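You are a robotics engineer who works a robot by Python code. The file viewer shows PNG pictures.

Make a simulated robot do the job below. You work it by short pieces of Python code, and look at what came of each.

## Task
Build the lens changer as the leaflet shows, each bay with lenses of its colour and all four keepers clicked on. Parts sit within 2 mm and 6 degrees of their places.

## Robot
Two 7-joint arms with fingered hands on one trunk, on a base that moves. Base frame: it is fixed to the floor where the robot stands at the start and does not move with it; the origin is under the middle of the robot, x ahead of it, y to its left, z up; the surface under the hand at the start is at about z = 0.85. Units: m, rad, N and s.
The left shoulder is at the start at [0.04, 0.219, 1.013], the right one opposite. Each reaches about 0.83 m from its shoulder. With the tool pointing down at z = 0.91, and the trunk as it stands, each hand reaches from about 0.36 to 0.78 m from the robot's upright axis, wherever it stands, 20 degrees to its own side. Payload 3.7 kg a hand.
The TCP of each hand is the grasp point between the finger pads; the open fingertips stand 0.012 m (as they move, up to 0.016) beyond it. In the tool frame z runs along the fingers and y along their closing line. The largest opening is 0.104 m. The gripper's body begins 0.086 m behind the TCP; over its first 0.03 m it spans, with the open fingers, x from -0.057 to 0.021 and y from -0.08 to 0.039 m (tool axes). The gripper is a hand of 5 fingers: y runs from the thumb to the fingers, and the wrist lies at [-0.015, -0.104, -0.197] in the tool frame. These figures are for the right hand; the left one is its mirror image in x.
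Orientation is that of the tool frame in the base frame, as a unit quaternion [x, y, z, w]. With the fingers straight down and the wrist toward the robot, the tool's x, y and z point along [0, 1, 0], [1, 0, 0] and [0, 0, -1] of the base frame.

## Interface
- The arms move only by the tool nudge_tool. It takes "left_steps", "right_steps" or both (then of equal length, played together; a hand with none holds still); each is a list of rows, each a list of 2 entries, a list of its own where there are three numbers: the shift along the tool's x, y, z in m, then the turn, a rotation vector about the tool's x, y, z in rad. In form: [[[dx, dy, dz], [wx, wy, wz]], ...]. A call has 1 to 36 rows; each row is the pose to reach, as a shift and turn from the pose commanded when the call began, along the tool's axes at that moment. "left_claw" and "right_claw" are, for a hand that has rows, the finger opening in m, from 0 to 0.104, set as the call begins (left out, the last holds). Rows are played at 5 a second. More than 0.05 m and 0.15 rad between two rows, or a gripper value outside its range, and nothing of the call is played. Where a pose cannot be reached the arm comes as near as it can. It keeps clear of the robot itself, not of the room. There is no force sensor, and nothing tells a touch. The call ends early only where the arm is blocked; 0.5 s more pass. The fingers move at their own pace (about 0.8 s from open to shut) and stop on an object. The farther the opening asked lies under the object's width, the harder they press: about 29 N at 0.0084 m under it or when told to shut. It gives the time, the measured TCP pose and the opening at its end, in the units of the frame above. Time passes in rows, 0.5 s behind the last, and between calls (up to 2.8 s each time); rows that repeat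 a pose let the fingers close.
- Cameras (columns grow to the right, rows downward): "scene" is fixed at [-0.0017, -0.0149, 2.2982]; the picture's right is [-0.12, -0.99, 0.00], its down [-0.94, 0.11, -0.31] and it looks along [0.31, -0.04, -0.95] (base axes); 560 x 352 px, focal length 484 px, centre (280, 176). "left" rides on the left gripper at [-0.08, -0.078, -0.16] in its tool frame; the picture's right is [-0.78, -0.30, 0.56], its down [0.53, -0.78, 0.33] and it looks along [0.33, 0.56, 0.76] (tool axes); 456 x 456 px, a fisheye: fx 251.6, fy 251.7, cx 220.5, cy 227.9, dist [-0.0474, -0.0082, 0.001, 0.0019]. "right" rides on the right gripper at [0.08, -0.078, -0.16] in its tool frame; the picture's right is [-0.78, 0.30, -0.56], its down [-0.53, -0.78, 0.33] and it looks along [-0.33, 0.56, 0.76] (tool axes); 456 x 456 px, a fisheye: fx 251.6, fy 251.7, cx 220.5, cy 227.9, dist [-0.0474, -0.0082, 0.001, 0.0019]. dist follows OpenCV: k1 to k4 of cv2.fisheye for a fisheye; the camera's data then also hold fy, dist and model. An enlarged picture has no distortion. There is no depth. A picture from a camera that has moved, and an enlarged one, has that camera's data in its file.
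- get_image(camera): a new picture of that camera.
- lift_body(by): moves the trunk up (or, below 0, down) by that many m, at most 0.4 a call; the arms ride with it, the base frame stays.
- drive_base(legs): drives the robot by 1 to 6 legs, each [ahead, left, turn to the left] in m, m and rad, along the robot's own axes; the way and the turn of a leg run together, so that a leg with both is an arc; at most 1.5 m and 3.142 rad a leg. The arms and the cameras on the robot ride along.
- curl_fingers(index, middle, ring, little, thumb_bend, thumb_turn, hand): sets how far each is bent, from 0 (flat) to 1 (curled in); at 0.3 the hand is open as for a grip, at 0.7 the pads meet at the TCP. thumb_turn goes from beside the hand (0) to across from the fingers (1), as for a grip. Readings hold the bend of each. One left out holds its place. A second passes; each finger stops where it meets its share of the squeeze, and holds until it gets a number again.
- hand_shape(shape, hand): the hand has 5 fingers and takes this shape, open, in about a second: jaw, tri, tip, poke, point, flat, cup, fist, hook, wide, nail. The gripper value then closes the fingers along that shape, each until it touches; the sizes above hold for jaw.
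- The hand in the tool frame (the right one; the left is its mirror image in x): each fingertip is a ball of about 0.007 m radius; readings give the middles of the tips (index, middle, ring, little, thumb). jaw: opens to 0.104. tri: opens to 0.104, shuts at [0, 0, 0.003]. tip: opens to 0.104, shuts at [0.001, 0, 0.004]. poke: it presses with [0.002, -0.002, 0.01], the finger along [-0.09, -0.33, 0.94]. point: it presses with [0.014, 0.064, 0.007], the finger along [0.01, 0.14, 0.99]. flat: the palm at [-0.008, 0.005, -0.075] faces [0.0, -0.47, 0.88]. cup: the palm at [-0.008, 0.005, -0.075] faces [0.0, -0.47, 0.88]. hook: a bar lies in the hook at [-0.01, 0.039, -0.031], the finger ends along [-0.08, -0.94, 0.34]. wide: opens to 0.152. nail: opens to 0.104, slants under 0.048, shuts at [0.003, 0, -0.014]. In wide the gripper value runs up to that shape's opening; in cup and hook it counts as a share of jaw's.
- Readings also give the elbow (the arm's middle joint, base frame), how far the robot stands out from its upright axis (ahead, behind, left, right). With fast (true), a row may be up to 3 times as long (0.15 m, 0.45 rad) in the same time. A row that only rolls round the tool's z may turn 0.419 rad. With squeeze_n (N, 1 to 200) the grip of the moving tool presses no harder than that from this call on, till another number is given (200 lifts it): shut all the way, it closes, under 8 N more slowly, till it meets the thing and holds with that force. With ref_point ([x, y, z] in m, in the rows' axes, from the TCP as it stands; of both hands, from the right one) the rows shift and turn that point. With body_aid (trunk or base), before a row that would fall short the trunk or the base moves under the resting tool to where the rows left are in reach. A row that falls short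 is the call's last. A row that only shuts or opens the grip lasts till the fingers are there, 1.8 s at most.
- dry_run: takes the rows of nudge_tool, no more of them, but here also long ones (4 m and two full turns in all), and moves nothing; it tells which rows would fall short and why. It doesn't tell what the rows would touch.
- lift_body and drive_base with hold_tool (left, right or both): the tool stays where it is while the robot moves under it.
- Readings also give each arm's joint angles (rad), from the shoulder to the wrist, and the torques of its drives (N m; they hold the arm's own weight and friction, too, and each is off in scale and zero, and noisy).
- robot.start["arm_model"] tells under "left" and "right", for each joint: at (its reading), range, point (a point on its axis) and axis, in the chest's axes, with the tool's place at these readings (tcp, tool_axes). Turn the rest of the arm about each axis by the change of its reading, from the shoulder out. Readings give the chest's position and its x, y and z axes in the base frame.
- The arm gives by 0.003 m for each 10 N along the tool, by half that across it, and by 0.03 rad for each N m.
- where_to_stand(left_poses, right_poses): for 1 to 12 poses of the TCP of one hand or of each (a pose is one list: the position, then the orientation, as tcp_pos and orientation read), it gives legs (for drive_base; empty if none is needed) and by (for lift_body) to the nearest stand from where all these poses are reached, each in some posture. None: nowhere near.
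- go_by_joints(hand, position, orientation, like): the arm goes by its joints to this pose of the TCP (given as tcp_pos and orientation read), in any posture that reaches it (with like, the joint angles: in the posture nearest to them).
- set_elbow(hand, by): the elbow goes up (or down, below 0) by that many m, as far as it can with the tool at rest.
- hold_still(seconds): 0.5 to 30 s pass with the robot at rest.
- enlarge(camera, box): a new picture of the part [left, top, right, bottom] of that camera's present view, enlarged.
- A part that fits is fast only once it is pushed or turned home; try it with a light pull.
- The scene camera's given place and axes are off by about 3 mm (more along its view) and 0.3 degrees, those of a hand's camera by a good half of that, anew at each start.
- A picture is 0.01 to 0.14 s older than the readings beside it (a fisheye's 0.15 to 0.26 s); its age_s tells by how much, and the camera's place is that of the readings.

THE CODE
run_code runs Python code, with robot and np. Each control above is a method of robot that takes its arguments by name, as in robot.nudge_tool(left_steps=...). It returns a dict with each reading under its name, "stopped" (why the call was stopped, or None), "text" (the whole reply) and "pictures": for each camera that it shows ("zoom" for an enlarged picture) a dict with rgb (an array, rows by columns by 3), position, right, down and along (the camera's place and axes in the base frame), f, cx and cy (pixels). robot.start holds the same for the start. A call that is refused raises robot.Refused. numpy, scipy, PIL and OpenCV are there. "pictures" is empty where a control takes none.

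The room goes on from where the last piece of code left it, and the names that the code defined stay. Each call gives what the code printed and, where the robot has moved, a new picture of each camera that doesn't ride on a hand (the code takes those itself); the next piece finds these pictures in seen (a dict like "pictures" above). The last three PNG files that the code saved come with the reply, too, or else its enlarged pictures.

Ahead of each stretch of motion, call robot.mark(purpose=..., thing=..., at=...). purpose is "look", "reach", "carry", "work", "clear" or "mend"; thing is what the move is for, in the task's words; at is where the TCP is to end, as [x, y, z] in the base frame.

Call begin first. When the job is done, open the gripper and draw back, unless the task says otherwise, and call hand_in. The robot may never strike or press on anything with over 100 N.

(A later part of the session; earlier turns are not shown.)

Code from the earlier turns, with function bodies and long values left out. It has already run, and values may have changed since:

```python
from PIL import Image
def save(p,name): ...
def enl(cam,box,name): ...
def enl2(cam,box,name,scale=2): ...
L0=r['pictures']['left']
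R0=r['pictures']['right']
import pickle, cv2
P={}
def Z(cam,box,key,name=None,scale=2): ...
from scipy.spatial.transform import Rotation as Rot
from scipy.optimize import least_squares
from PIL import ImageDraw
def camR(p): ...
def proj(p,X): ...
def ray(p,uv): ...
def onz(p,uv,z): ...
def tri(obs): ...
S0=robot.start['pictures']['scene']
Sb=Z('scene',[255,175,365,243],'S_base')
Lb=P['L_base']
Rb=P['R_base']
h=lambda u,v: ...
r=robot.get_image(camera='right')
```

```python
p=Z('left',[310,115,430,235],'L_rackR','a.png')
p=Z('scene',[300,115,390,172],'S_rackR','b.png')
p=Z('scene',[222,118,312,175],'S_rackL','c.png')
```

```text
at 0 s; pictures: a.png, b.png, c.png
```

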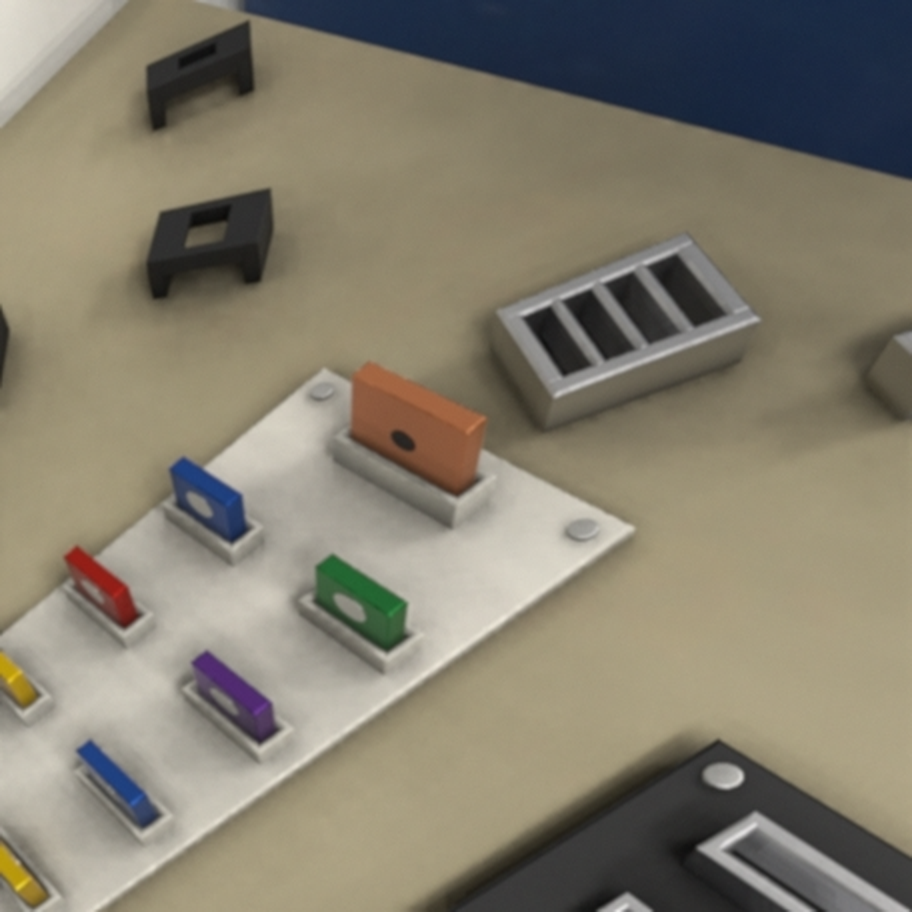

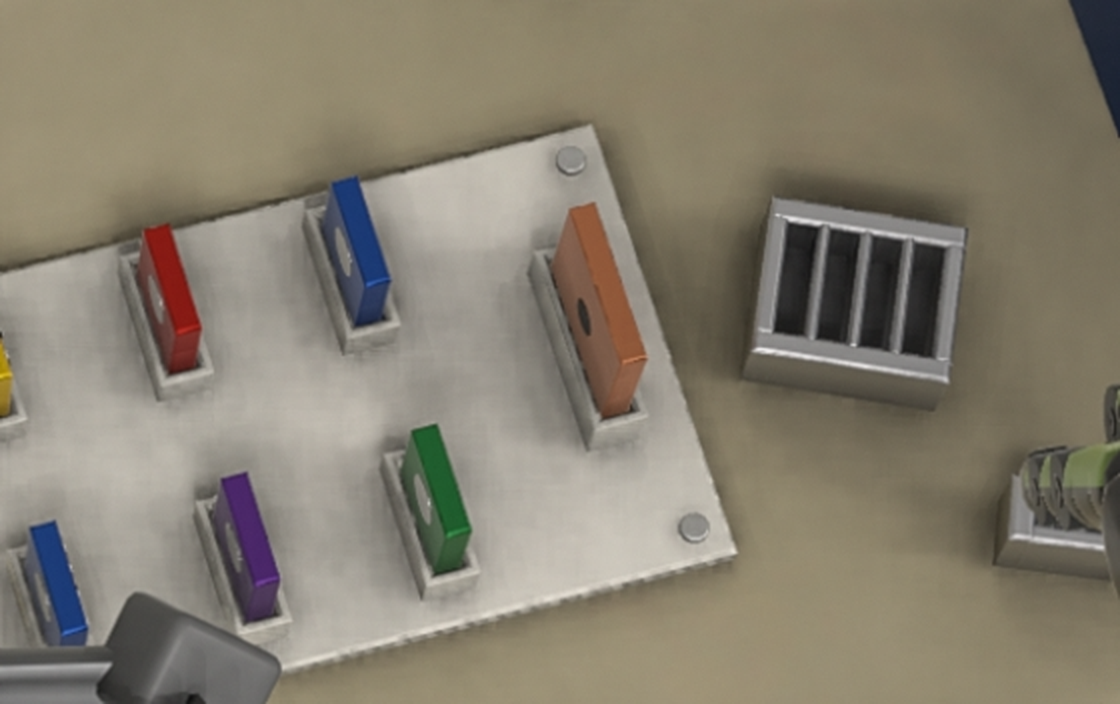

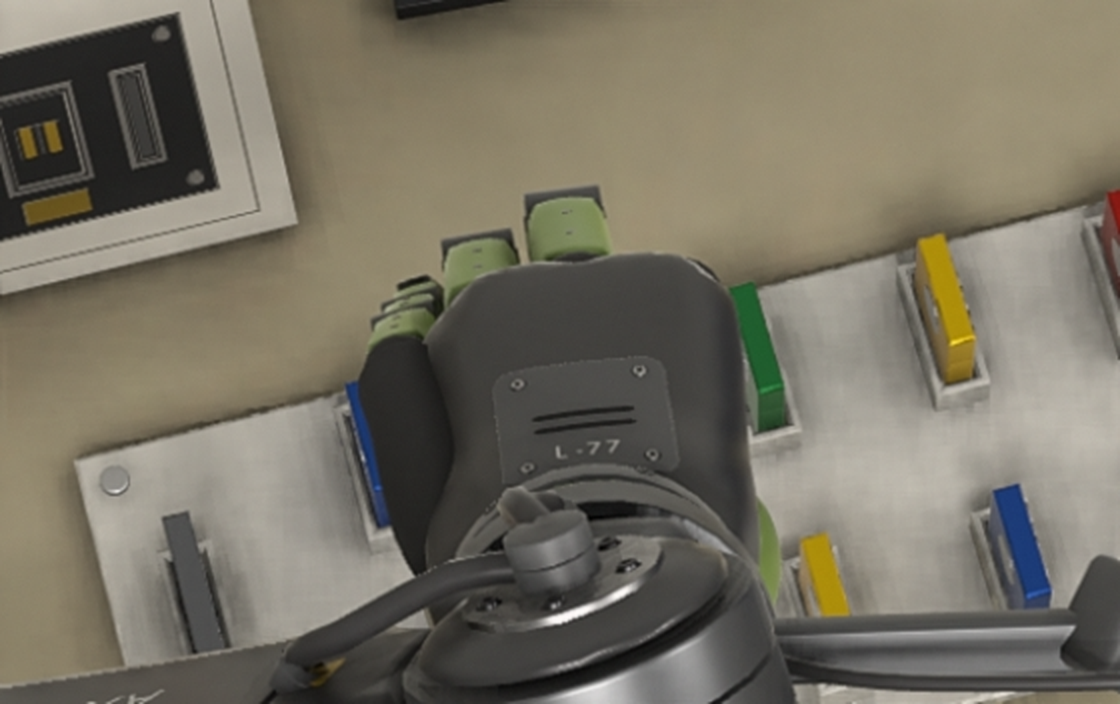

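```python
H=lambda u,v:((u+0.5)/2-0.5,(v+0.5)/2-0.5)
OB={
'bs_FR':dict(S_base=(973,104),L_base=(510,34),R_base=(838,486),L_rackR=(723,775)),
'bs_NR':dict(S_base=(1052,346),L_base=(669,134),R_base=(774,632)),
'bs_FL':dict(S_base=(42,347),L_base=(152,258),R_base=(102,208),R_rackL=(235,695)),
'bs_NL':dict(S_base=(108,596),L_base=(213,369),R_rackL=(36,872)),
'rs_FL':dict(S_rackL=(115,481),L_rackL=(91,475),R_rackL=(453,354)),
'rs_FR':dict(S_rackR=(571,160),L_rackR=(322,390),L_keep=(665,791)),
'rs_NR':dict(S_rackR=(694,527),L_rackR=(582,529),R_rackR=(708,740),R_carr=(205,238)),
'k4a':dict(S_keep=(172,441),R_keep=(142,223),L_keep=(56,806)),
'k4b':dict(S_keep=(321,514),R_keep=(205,361),L_keep=(180,783)),
'k4c':dict(S_keep=(415,361),R_keep=(362,349),L_keep=(197,658)),
'k4d':dict(S_keep=(268,287),R_keep=(299,220),L_keep=(77,689)),
'k2a':dict(S_keep=(642,488),R_keep=(456,556),L_keep=(414,605)),
'k2b':dict(S_keep=(781,580),R_keep=(498,694),L_keep=(573,577)),
'k2c':dict(S_keep=(845,497),R_keep=(589,686),L_keep=(591,498)),
'k2d':dict(S_keep=(705,407),R_keep=(539,554),L_keep=(432,533)),
'k1a':dict(S_keep=(805,144),R_keep=(717,490),L_keep=(415,357)),
'k1c':dict(S_keep=(985,149),R_keep=(821,595),L_keep=(560,257)),
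'k1d':dict(S_keep=(830,89),R_keep=(752,480),L_keep=(412,323)),
't_k4':dict(S_keep=(315,557),R_keep=(181,412),L_keep=(193,821)),
't_k2':dict(S_keep=(771,620),R_keep=(473,731),L_keep=(576,632)),
't_k1':dict(S_keep=(947,248),R_keep=(747,645),L_keep=(566,357)),
'c4a':dict(S_rackR=(773,198),R_carr=(405,93),L_rackR=(497,312)),
'c4b':dict(S_rackR=(968,228),R_carr=(499,198),L_rackR=(686,234)),
'c4c':dict(S_rackR=(948,381),R_carr=(426,270),L_rackR=(760,319)),
'c4d':dict(S_rackR=(750,347),R_carr=(328,160),L_rackR=(553,396)),
'lab1':dict(S_base=(801,385),L_base=(508,197),R_base=(611,565)),
'lab2':dict(S_base=(905,399),L_base=(583,188),R_base=(668,610)),
'lab3':dict(S_base=(265,568),L_base=(276,346),R_base=(91,441)),
'lab4':dict(S_base=(574,447),L_base=(396,259),R_base=(427,509)),
'fr1':dict(S_base=(506,263),L_base=(316,177),R_base=(496,383)),
'fr2':dict(S_base=(1014,301),L_base=(635,120),R_base=(769,594)),
'leaf':dict(S_rackL=(297,222),L_rackL=(173,191),R_rackL=(680,378)),
'orA':dict(S_rackR=(595,203),L_rackR=(369,364),R_rackR=(820,443),L_keep=(733,749)),
'orB':dict(S_rackR=(646,356),L_rackR=(486,418),R_rackR=(775,565),L_keep=(900,831)),
'grA':dict(S_rackL=(163,516),L_rackL=(59,517),R_rackL=(400,320)),
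'yA':dict(S_rackL=(944,235),R_rackR=(309,108)),
'gnA':dict(S_rackR=(437,425),R_rackR=(576,495),L_rackR=(333,556)),
}
def corr(p,d):
    q=dict(p); R=Rot.from_rotvec(d[3:]).as_matrix()
    q['position']=np.array(p['position'])+d[:3]
    M=camR(p)@R.T
    q['right'],q['down'],q['along']=M
    return q
names=list(OB)
X0=np.array([tri([(P[k],H(*uv)) for k,uv in OB[n].items()])[0] for n in names])
groups=[['bs_FR','bs_NR','bs_FL','bs_NL'],['rs_FL','rs_FR','rs_NR'],['k4a','k4b','k4c','k4d','k2a','k2b','k2c','k2d','k1a','k1c','k1d'],['t_k4','t_k2','t_k1'],['c4a','c4b','c4c','c4d'],['lab1','lab2','lab3','lab4']]
def resid(x,show=False):
    D={'S':x[0:6],'L':x[6:12],'R':x[12:18]}; X=x[18:].reshape(-1,3); r=[]
    C={k:corr(P[k],D[k[0]]) for k in P}
    for n,Xi in zip(names,X):
        for k,uv in OB[n].items():
            e=proj(C[k],Xi)[0]-H(*uv); r+=list(e/0.7)
            if show and np.abs(e).max()>1.2: print(n,k,e.round(1))
    r+=list(D['S'][:3]/np.array([.003,.003,.005]))+list(D['S'][3:]/.005)
    for c in 'LR': r+=list(D[c][:3]/.002)+list(D[c][3:]/.004)
    for g in groups:
        z=np.array([X[names.index(n),2] for n in g]); r+=list((z-z.mean())/.0002)
    return np.array(r)
sol=least_squares(resid,np.r_[np.zeros(18),X0.ravel()],loss='soft_l1',x_scale=0.001)
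resid(sol.x,True)
np.set_printoptions(precision=4,suppress=True,linewidth=150)
print(sol.x[:18].reshape(3,6))
XB=dict(zip(names,sol.x[18:].reshape(-1,3)))
for n in names: print(n,XB[n])
D0={'S':sol.x[0:6],'L':sol.x[6:12],'R':sol.x[12:18]}
```

```text
k4b S_keep [-0.5  2.6]
k4b L_keep [-1.5 -1.2]
k2b R_keep [ 4.2 -0.8]
[[-0.0008  0.0018  0.0005  0.0033  0.003  -0.0044]
 [-0.0019 -0.0007  0.0018 -0.0003 -0.0006  0.0011]
 [ 0.0034 -0.0001 -0.002  -0.0019 -0.0012  0.0011]]
bs_FR [ 0.4021 -0.277   0.8684]
bs_NR [ 0.3247 -0.2881  0.8684]
bs_FL [0.3605 0.0115 0.8684]
bs_NL [0.2833 0.0003 0.8684]
rs_FL [0.5408 0.0824 0.8599]
rs_FR [ 0.5952 -0.2948  0.8599]
rs_NR [ 0.4905 -0.3097  0.8599]
k4a [ 0.7228 -0.1675  0.8768]
k4b [ 0.6964 -0.2018  0.8768]
k4c [ 0.7378 -0.2321  0.8768]
k4d [ 0.7636 -0.1978  0.8769]
k2a [ 0.6951 -0.2845  0.8769]
k2b [ 0.665  -0.3155  0.8768]
k2c [ 0.6863 -0.3352  0.8768]
k2d [ 0.716  -0.3039  0.8768]
k1a [ 0.7877 -0.3421  0.8769]
k1c [ 0.7806 -0.3878  0.8768]
k1d [ 0.8028 -0.3508  0.8768]
t_k4 [ 0.6971 -0.2022  0.8541]
t_k2 [ 0.6656 -0.3159  0.8542]
t_k1 [ 0.7655 -0.3788  0.8541]
c4a [ 0.5727 -0.3424  0.8735]
c4b [ 0.5582 -0.3905  0.8735]
c4c [ 0.5171 -0.378   0.8736]
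c4d [ 0.5323 -0.3298  0.8735]
lab1 [ 0.3218 -0.2118  0.8671]
lab2 [ 0.3143 -0.2422  0.8671]
lab3 [ 0.2864 -0.0468  0.8671]
lab4 [ 0.3114 -0.142   0.8672]
fr1 [ 0.3683 -0.1292  0.8734]
fr2 [ 0.3357 -0.2758  0.8856]
leaf [0.6081 0.0291 0.8557]
orA [ 0.5626 -0.2889  0.9088]
orB [ 0.5201 -0.2952  0.9088]
grA [0.5113 0.0682 0.9082]
yA [ 0.5682 -0.1346  0.8949]
gnA [ 0.5137 -0.243   0.894 ]
at 0 s; pictures: none, as the robot has not moved
```

```python
C={k:corr(P[k],D0[k[0]]) for k in P}
O=(XB['bs_FR']+XB['bs_NR']+XB['bs_FL']+XB['bs_NL'])/4; O[2]=0
dl=(XB['bs_FL']+XB['bs_NL']-XB['bs_FR']-XB['bs_NR'])[:2]
TH=np.arctan2(dl[1],dl[0])-np.pi/2
print(O,np.degrees(TH), np.linalg.norm(dl)/2)
d2=(XB['rs_FL']-XB['rs_FR'])[:2]; print(np.degrees(np.arctan2(d2[1],d2[0])-np.pi/2),np.linalg.norm(d2))
def Rz(t): return np.array([[np.cos(t),-np.sin(t),0],[np.sin(t),np.cos(t),0],[0,0,1]])
def B2W(X): return np.asarray(X)@Rz(TH).T+O
def W2B(X): return (np.asarray(X)-O)@Rz(TH)
for n in names: print(n,(W2B(XB[n])*1000).round(1))
def ortho(p,a0,a1,b0,b1,z,s=6,grid=10,T=None,gain=1.0):
    # board-frame view, mm. rows: a decreasing, cols: b decreasing
    T=T or B2W
    W=int((b1-b0)*s);Hh=int((a1-a0)*s)
    bb,aa=np.meshgrid(b1-(np.arange(W)+.5)/s,a1-(np.arange(Hh)+.5)/s)
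    X=T(np.c_[aa.ravel()/1000,bb.ravel()/1000,np.full(aa.size,z)])
    uv=proj(p,X).astype(np.float32)
    im=cv2.remap(p['rgb'],uv[:,0].reshape(Hh,W),uv[:,1].reshape(Hh,W),cv2.INTER_CUBIC)
    if gain!=1: im=(255*(im/255.)**(1/gain)).astype(np.uint8)
    im=Image.fromarray(im); d=ImageDraw.Draw(im)
    if grid:
        for b in np.arange(np.ceil(b0/grid)*grid,b1,grid):
            x=(b1-b)*s-.5; d.text((x+2,0),'%d'%b,fill=(255,255,0))
            for a in np.arange(np.ceil(a0/grid)*grid,a1,grid):
                y=(a1-a)*s-.5; d.line([x-2,y,x+2,y],fill=(255,0,255)); d.line([x,y-2,x,y+2],fill=(255,0,255))
        for a in np.arange(np.ceil(a0/grid)*grid,a1,grid):
            d.text((0,(a1-a)*s),'%d'%a,fill=(255,255,0))
    return im
Z('scene',[255,190,315,240],'S_baseL'); Z('scene',[303,178,363,228],'S_baseR')
C={k:corr(P[k],D0[k[0]]) for k in P}
ortho(C['S_baseL'],-50,50,-10,155,0.8734,s=7).save('a.png')
ortho(C['S_baseR'],-50,50,-155,10,0.8734,s=7).save('b.png')
```

```text
[ 0.3427 -0.1383  0.    ] 8.179215369275312 0.2914254285952815
8.21157749241233 0.38104293786550436
bs_FR [  39.1 -145.7  868.4]
bs_NR [ -39.1 -145.7  868.4]
bs_FL [ 39.  145.8 868.4]
bs_NL [-39.  145.7 868.4]
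rs_FL [227.5 190.2 859.9]
rs_FR [ 227.7 -190.8  859.9]
rs_NR [ 121.9 -190.6  859.9]
k4a [372.1 -83.  876.8]
k4b [ 341.1 -113.2  876.8]
k4c [ 377.7 -149.1  876.8]
k4d [ 408.2 -118.8  876.9]
k2a [ 328.1 -194.9  876.9]
k2b [ 293.8 -221.2  876.8]
k2c [ 312.2 -243.8  876.8]
k2d [ 345.9 -217.1  876.8]
k1a [ 411.6 -265.   876.9]
k1c [ 398.  -309.2  876.8]
k1d [ 425.2 -275.8  876.8]
t_k4 [ 341.8 -113.6  854.1]
t_k2 [ 294.4 -221.7  854.2]
t_k1 [ 384.4 -298.3  854.1]
c4a [ 198.7 -234.7  873.5]
c4b [ 177.4 -280.3  873.5]
c4c [ 138.6 -262.1  873.6]
c4d [ 160.5 -216.5  873.5]
lab1 [-31.1 -69.8 867.1]
lab2 [-42.8 -98.8 867.1]
lab3 [-42.7  98.6 867.1]
lab4 [-31.5   0.8 867.2]
fr1 [ 26.6   5.4 873.4]
fr2 [ -26.4 -135.1  885.6]
leaf [286.6 127.9 855.7]
orA [ 196.2 -180.3  908.8]
orB [ 153.3 -180.5  908.8]
grA [196.3 180.4 908.2]
yA [223.8 -28.4 894.9]
gnA [ 154.4 -128.   894. ]
at 0 s; pictures: a.png, b.png
```

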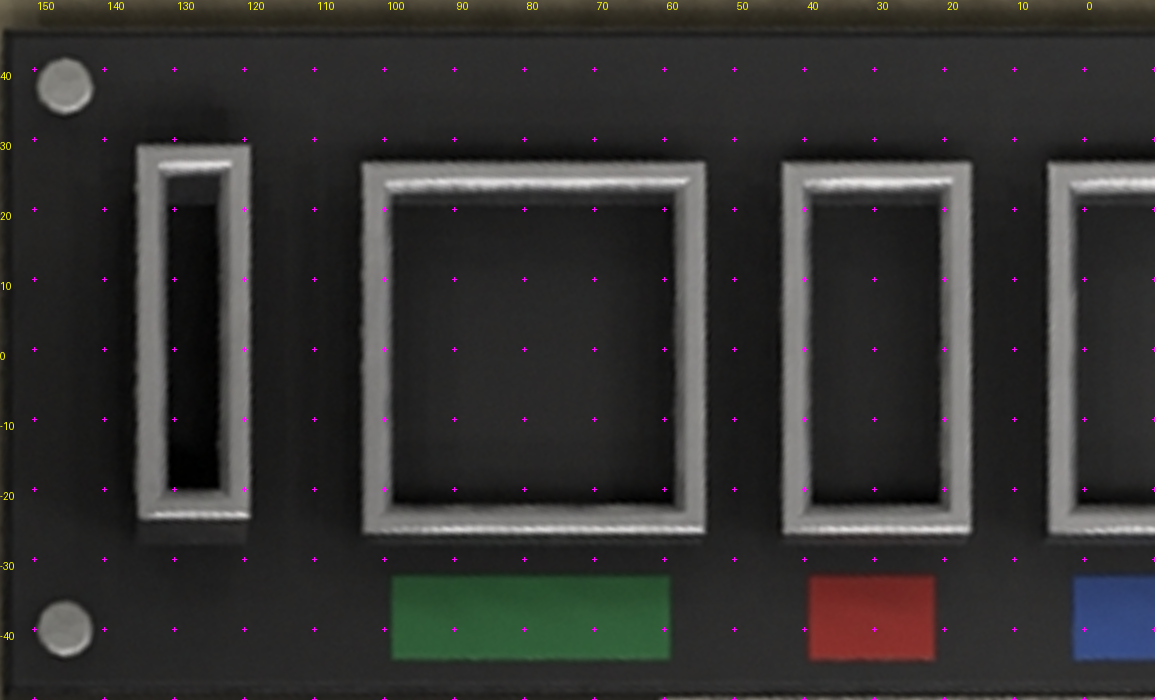

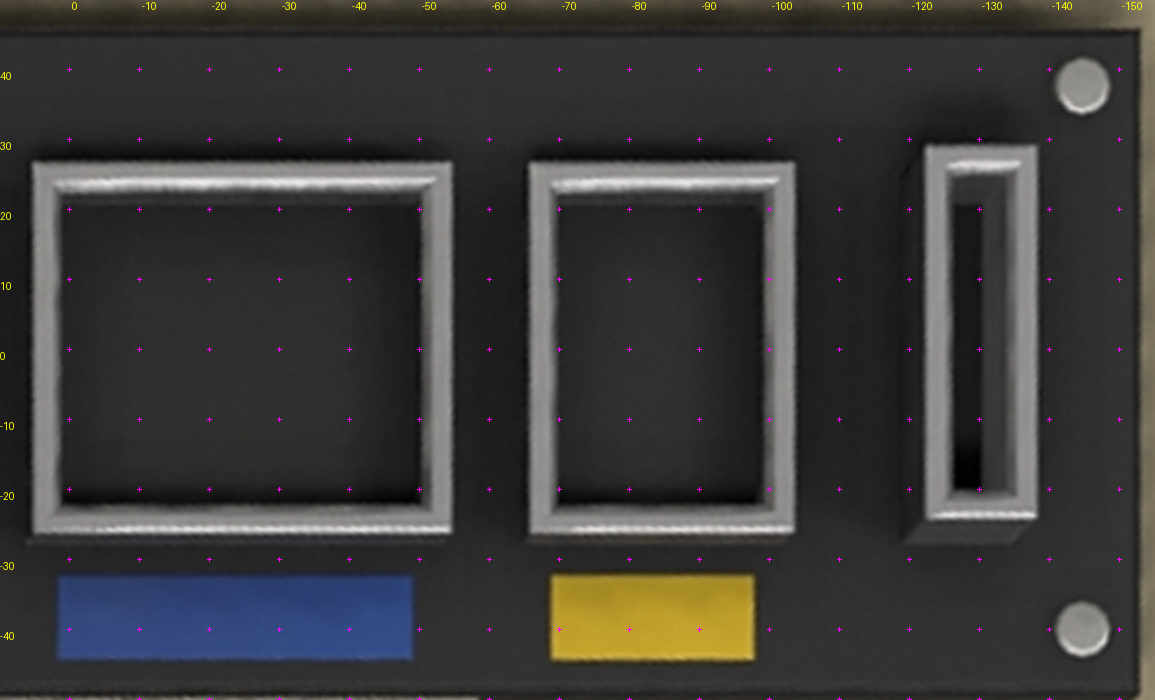

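```python
Z('right',[165,205,200,240],'R_c4'); Z('right',[152,285,190,322],'R_c3'); Z('right',[172,242,207,277],'R_c1')
C={k:corr(P[k],D0[k[0]]) for k in P}
def side(*ims):
    W=sum(i.width for i in ims);Hh=max(i.height for i in ims); o=Image.new('RGB',(W,Hh)); x=0
    for i in ims: o.paste(i,(x,0)); x+=i.width
    return o
def up(p,s=2):
    im=Image.fromarray(p['rgb']); return im.resize((im.width*s,im.height*s),Image.LANCZOS)
up(P['R_c4']).save('a.png'); up(P['R_c3']).save('b.png'); 
ortho(C['R_rackR'],110,240,-200,20,0.8945,s=5).save('c.png')
```

```text
at 0 s; pictures: a.png, b.png, c.png
```

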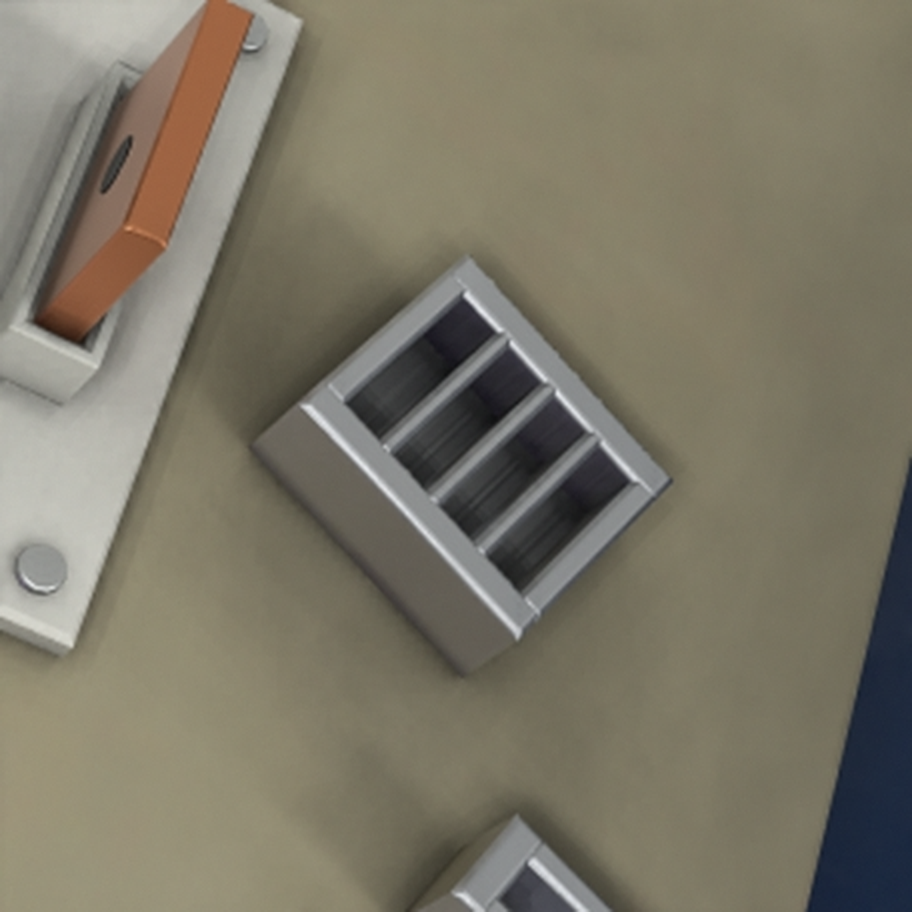

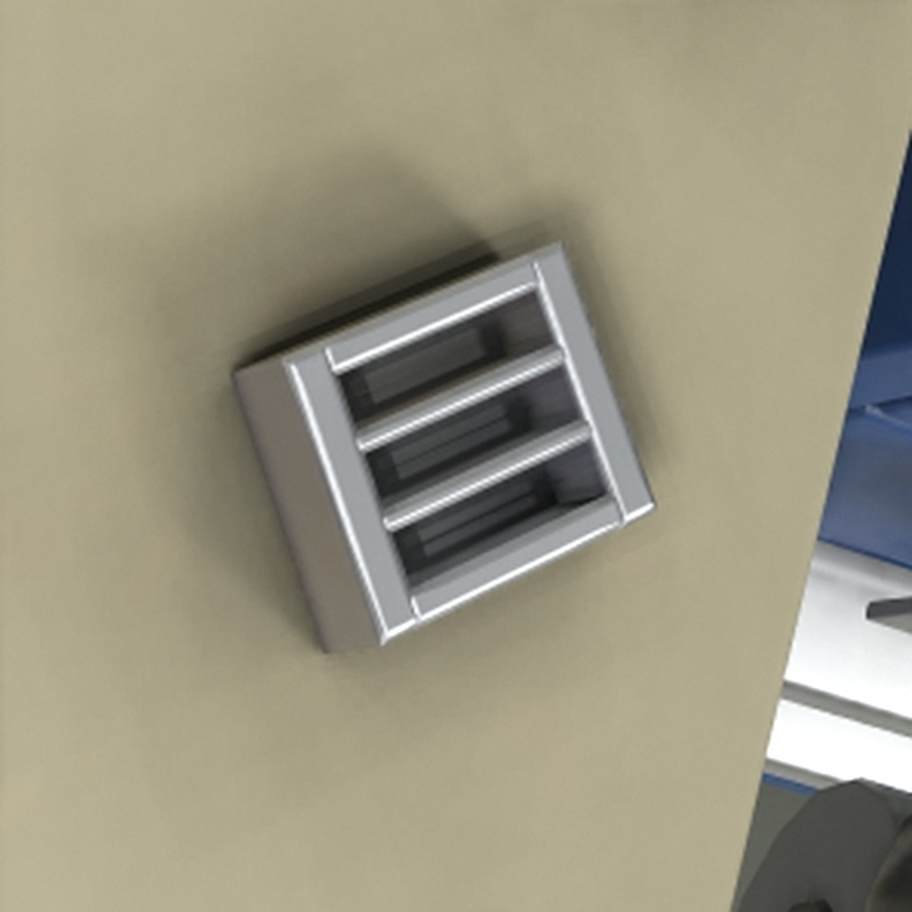

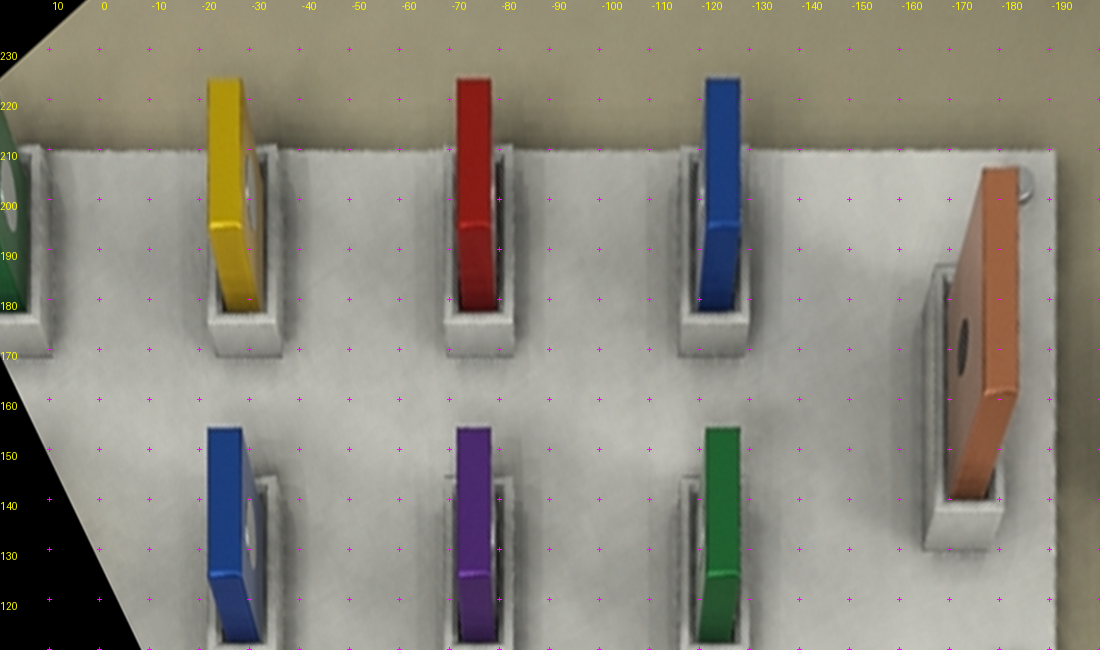

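```python
Z('scene',[210,222,240,252],'S_k3'); Z('scene',[185,158,213,184],'S_c2'); Z('left',[215,385,265,430],'L_k3')
C={k:corr(P[k],D0[k[0]]) for k in P}
side(up(P['S_k3'],1),up(P['S_c2'],1)).save('a.png')
ortho(C['R_carr'],-30,215,-320,-200,0.8737,s=4).save('b.png')
side(ortho(C['S_k3'],-50,30,210,300,0.8768,s=6,gain=1.8),ortho(C['L_k3'],-50,30,210,300,0.8768,s=6,gain=1.8),ortho(C['S_c2'],140,220,250,340,0.8737,s=6)).save('c.png')
```

```text
at 0 s; pictures: a.png, b.png, c.png
```

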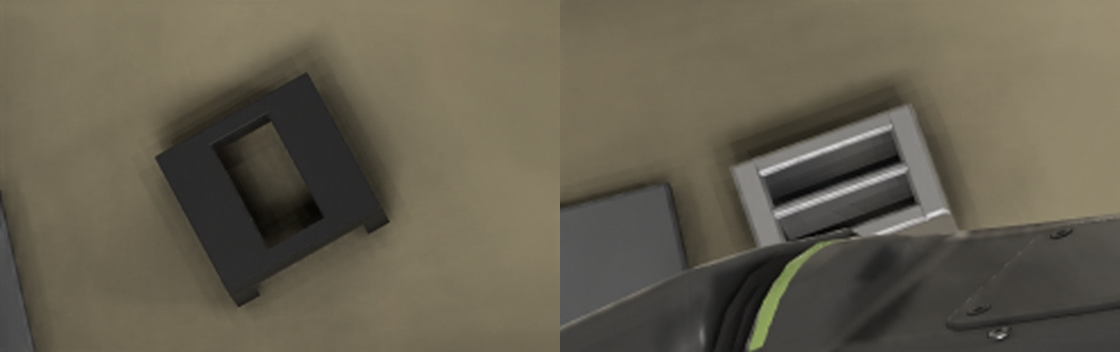

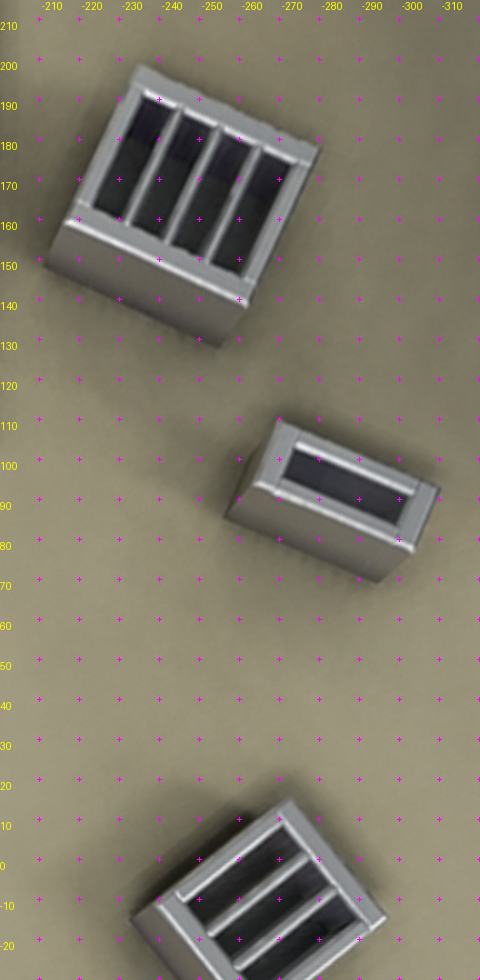

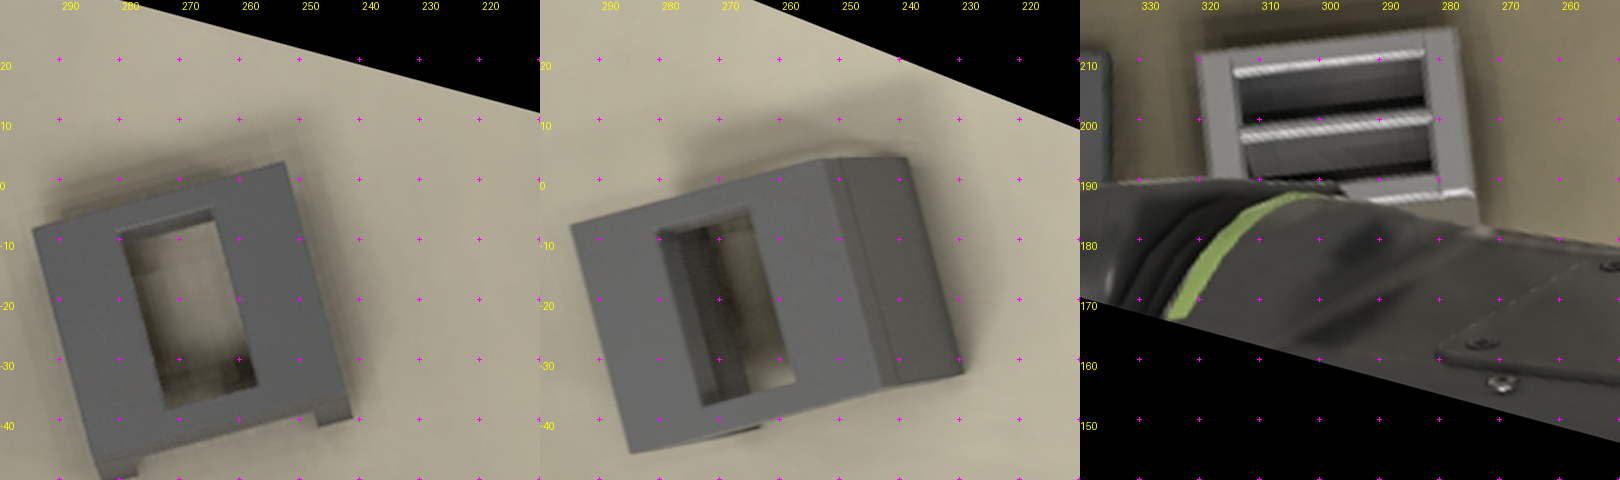

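```python
cS=corr(S0,D0['S']); cL=corr(L0,D0['L']); cR=corr(R0,D0['R'])
X,e=tri([(cS,(386,20)),(cR,H(549,279)),(cL,H(641,39))]); print('cab far-left top',X,W2B(X),e)
zc=X[2]
for uv in [(436,172),(432,150),(559,130)]: print(uv,onz(cS,uv,zc),W2B(onz(cS,uv,zc)))
for uv in [(360,48),(417,215),(0,325),(0,132)]: print('table',uv,onz(cS,uv,.854),W2B(onz(cS,uv,.854)))
X,e=tri([(cS,(227,52)),(cR,H(261,23)),(cL,H(233,249))]); print('leaflet top right',X,W2B(X),e)
print(W2B(onz(cS,(79,86),X[2])),W2B(onz(cS,(116,167),.855)))
Z('scene',[340,120,560,290],'S_right','a.png')
Z('scene',[150,220,400,352],'S_body','b.png')
AM=robot.start['arm_model']
def fk(side,q,full=False):
    m=AM[side]; R=np.eye(3); t=np.zeros(3); pts=[];axs=[]
    for i in range(7):
        ax=np.array(m['axis'][i]);ax=ax/np.linalg.norm(ax); p=np.array(m['point'][i])
        pts.append(R@p+t); axs.append(R@ax)
        Ri=Rot.from_rotvec(ax*(q[i]-m['at'][i])).as_matrix()
        t=R@(p-Ri@p)+t; R=R@Ri
    T=np.array(m['tool_axes']).T; u,s,vt=np.linalg.svd(T); T=u@vt
    if full: return R@np.array(m['tcp'])+t,R@T,np.array(pts),np.array(axs)
    return R@np.array(m['tcp'])+t,R@T
for s in ['left','right']:
    p,R_,pts,axs=fk(s,AM[s]['at'],True); print(np.linalg.norm(pts[3]-pts[1]),np.linalg.norm(pts[5]-pts[3]), R_.T@(pts[5]-p))
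```

```text
cab far-left top [ 0.903  -0.4641  0.9724] [ 0.5083 -0.4022  0.9724] [3.1 1.4 2.1]
(436, 172) [ 0.3805 -0.5088  0.9724] [-0.0153 -0.3721  0.9724]
(432, 150) [ 0.4485 -0.512   0.9724] [ 0.0516 -0.3849  0.9724]
(559, 130) [ 0.4654 -0.8994  0.9724] [ 0.0132 -0.7708  0.9724]
table (360, 48) [ 0.8855 -0.3921  0.854 ] [ 0.5013 -0.3284  0.854 ]
table (417, 215) [ 0.2858 -0.4653  0.854 ] [-0.1028 -0.3156  0.854 ]
table (0, 325) [0.1125 0.7838 0.854 ] [-0.0967  0.9455  0.854 ]
table (0, 132) [0.7185 0.818  0.854 ] [0.508  0.8931 0.854 ]
leaflet top right [0.756  0.0494 1.1161] [0.4359 0.127  1.1161] [1.1 1.7 1.2]
[0.4386 0.5414 1.1161] [0.2906 0.5487 0.855 ]
0.31780342981157395 0.2934813281965311 [ 0.0149 -0.1045 -0.1972]
0.31783210976866383 0.29360923010014517 [-0.015  -0.1044 -0.1973]
at 0 s; pictures: a.png, b.png
```

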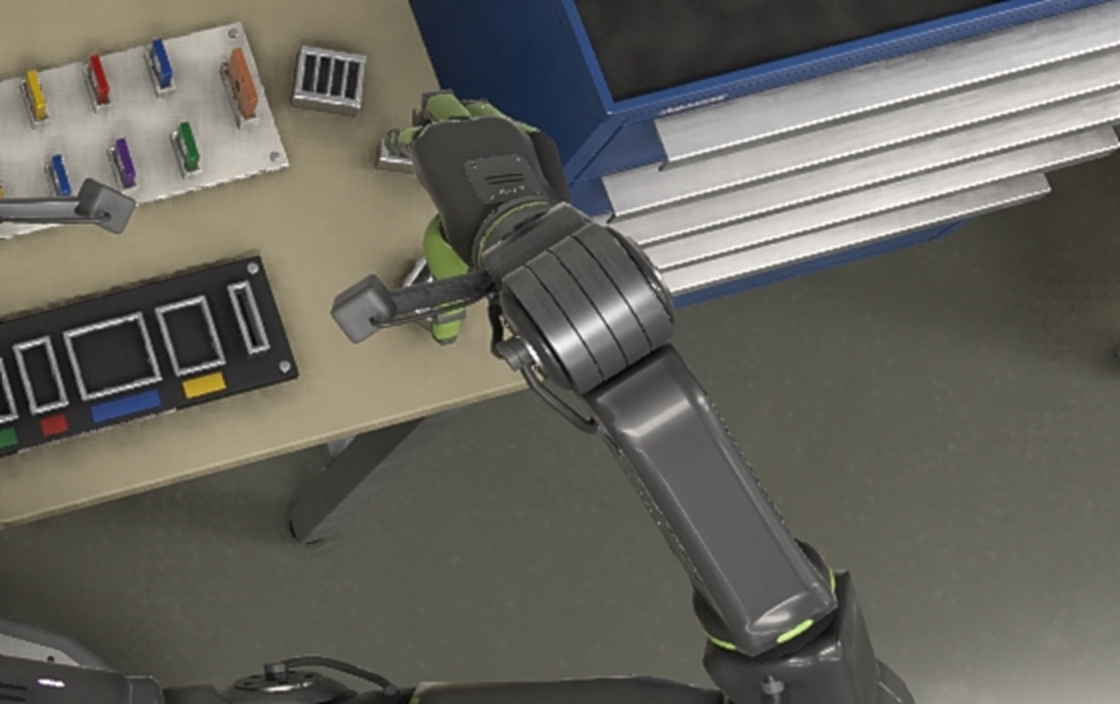

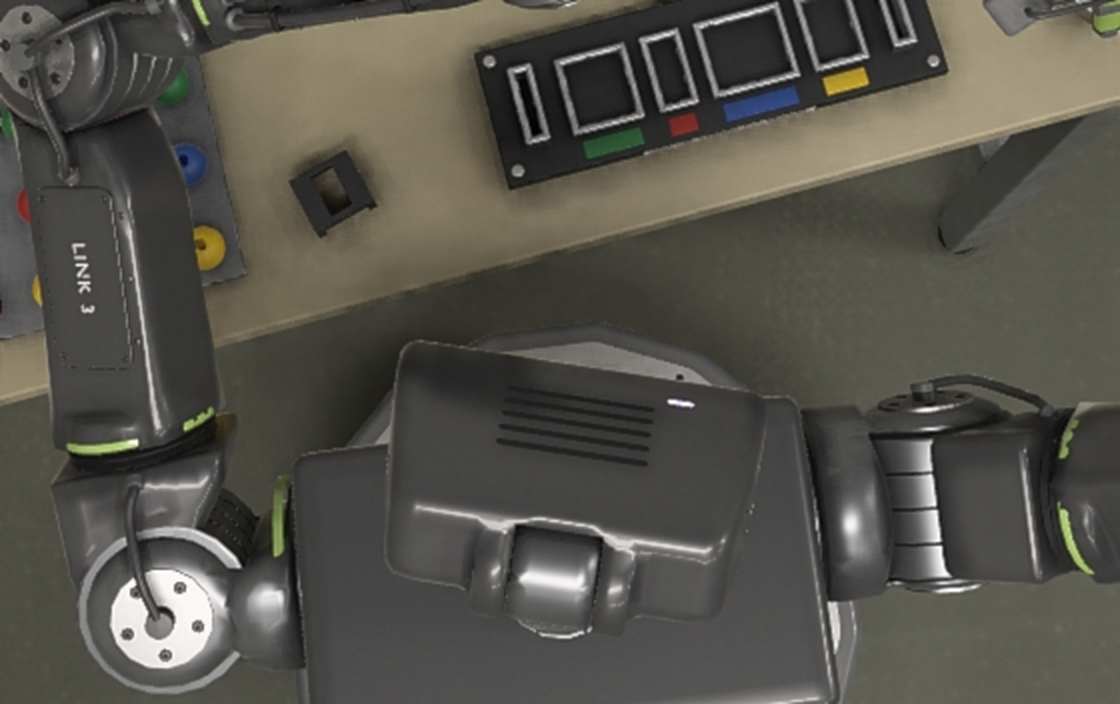

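```python
R0T=np.array([[0,1,0],[1,0,0],[0,0,-1.]]).T   # tool axes as columns, fingers down
def Rtool(phi_deg,pitch=0,roll=0):
    return Rz(TH+np.radians(phi_deg))@R0T@Rot.from_euler('xy',[pitch,roll],degrees=True).as_matrix()
def pose(a,b,z,phi=0,pitch=0,roll=0):
    return [float(v) for v in np.r_[B2W([a/1000,b/1000,z]),Rot.from_matrix(Rtool(phi,pitch,roll)).as_quat()]]
PART=dict(C4=(168.7,-248.4,-25),C1=(93.8,-286.7,67.7),C3=(-13,-268,-51.5),C2=(199.2,297.5,-84.3),K3=(-21.5,268.5,-75.3),K4=(374.8,-116,44.2),K2=(320,-219.3,37.5),K1=(404.8,-287.1,50.8))
BAY={3:78.7,1:29.6,4:-24.7,2:-84.6}
def wts(label,**k):
    r=robot.where_to_stand(**k); print(label,r['text'])
for n in ['C4','C1','C3','K4','K2','K1','C2','K3']:
    a,b,f=PART[n]; wts(n+' R',right_poses=[pose(a,b,.872,f)])
for n in ['C2','K3']:
    a,b,f=PART[n]; wts(n+' L',left_poses=[pose(a,b,.872,f)])
for b in [127.7,78.7,29.6,-24.7,-84.6,-127.7]:
    wts('bay R %g'%b,right_poses=[pose(0,b,.885),pose(0,b,.95)])
    wts('bay L %g'%b,left_poses=[pose(0,b,.885),pose(0,b,.95)])
for a,b in [(210,125),(210,-125),(140,125),(140,-125),(175,177),(175,-177)]:
    wts('rack R %g %g'%(a,b),right_poses=[pose(a,b,.89),pose(a,b,.95)])
```

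```text
C4 R legs: []
by: 0.0
C1 R legs: [[0.075, 0.0, 0.0]]
by: 0.0
C3 R legs: []
by: 0.0
K4 R legs: [[0.15, -0.075, 0.0]]
by: 0.1
K2 R legs: [[0.15, 0.0, 0.0]]
by: 0.1
K1 R legs: [[0.225, -0.15, 0.0], [0.0, 0.0, 0.262]]
by: 0.1
C2 R legs: [[0.075, 0.15, 0.0]]
by: 0.1
K3 R legs: [[0.0, 0.075, 0.0]]
by: 0.0
C2 L legs: []
by: 0.0
K3 L legs: []
by: -0.1
bay R 127.7 legs: []
by: 0.0
bay L 127.7 legs: []
by: 0.0
bay R 78.7 legs: []
by: 0.0
bay L 78.7 legs: []
by: 0.0
bay R 29.6 legs: []
by: -0.1
bay L 29.6 legs: []
by: 0.0
bay R -24.7 legs: []
by: -0.1
bay L -24.7 legs: []
by: 0.0
bay R -84.6 legs: []
by: 0.0
bay L -84.6 legs: [[0.0, -0.075, 0.0]]
by: 0.0
bay R -127.7 legs: []
by: 0.0
bay L -127.7 legs: [[0.0, -0.075, 0.0]]
by: 0.0
rack R 210 125 legs: []
by: 0.1
rack R 210 -125 legs: []
by: 0.0
rack R 140 125 legs: [[0.075, 0.0, 0.0]]
by: 0.0
rack R 140 -125 legs: []
by: 0.0
rack R 175 177 legs: []
by: 0.1
rack R 175 -177 legs: []
by: 0.0
at 0 s; pictures: scene
```

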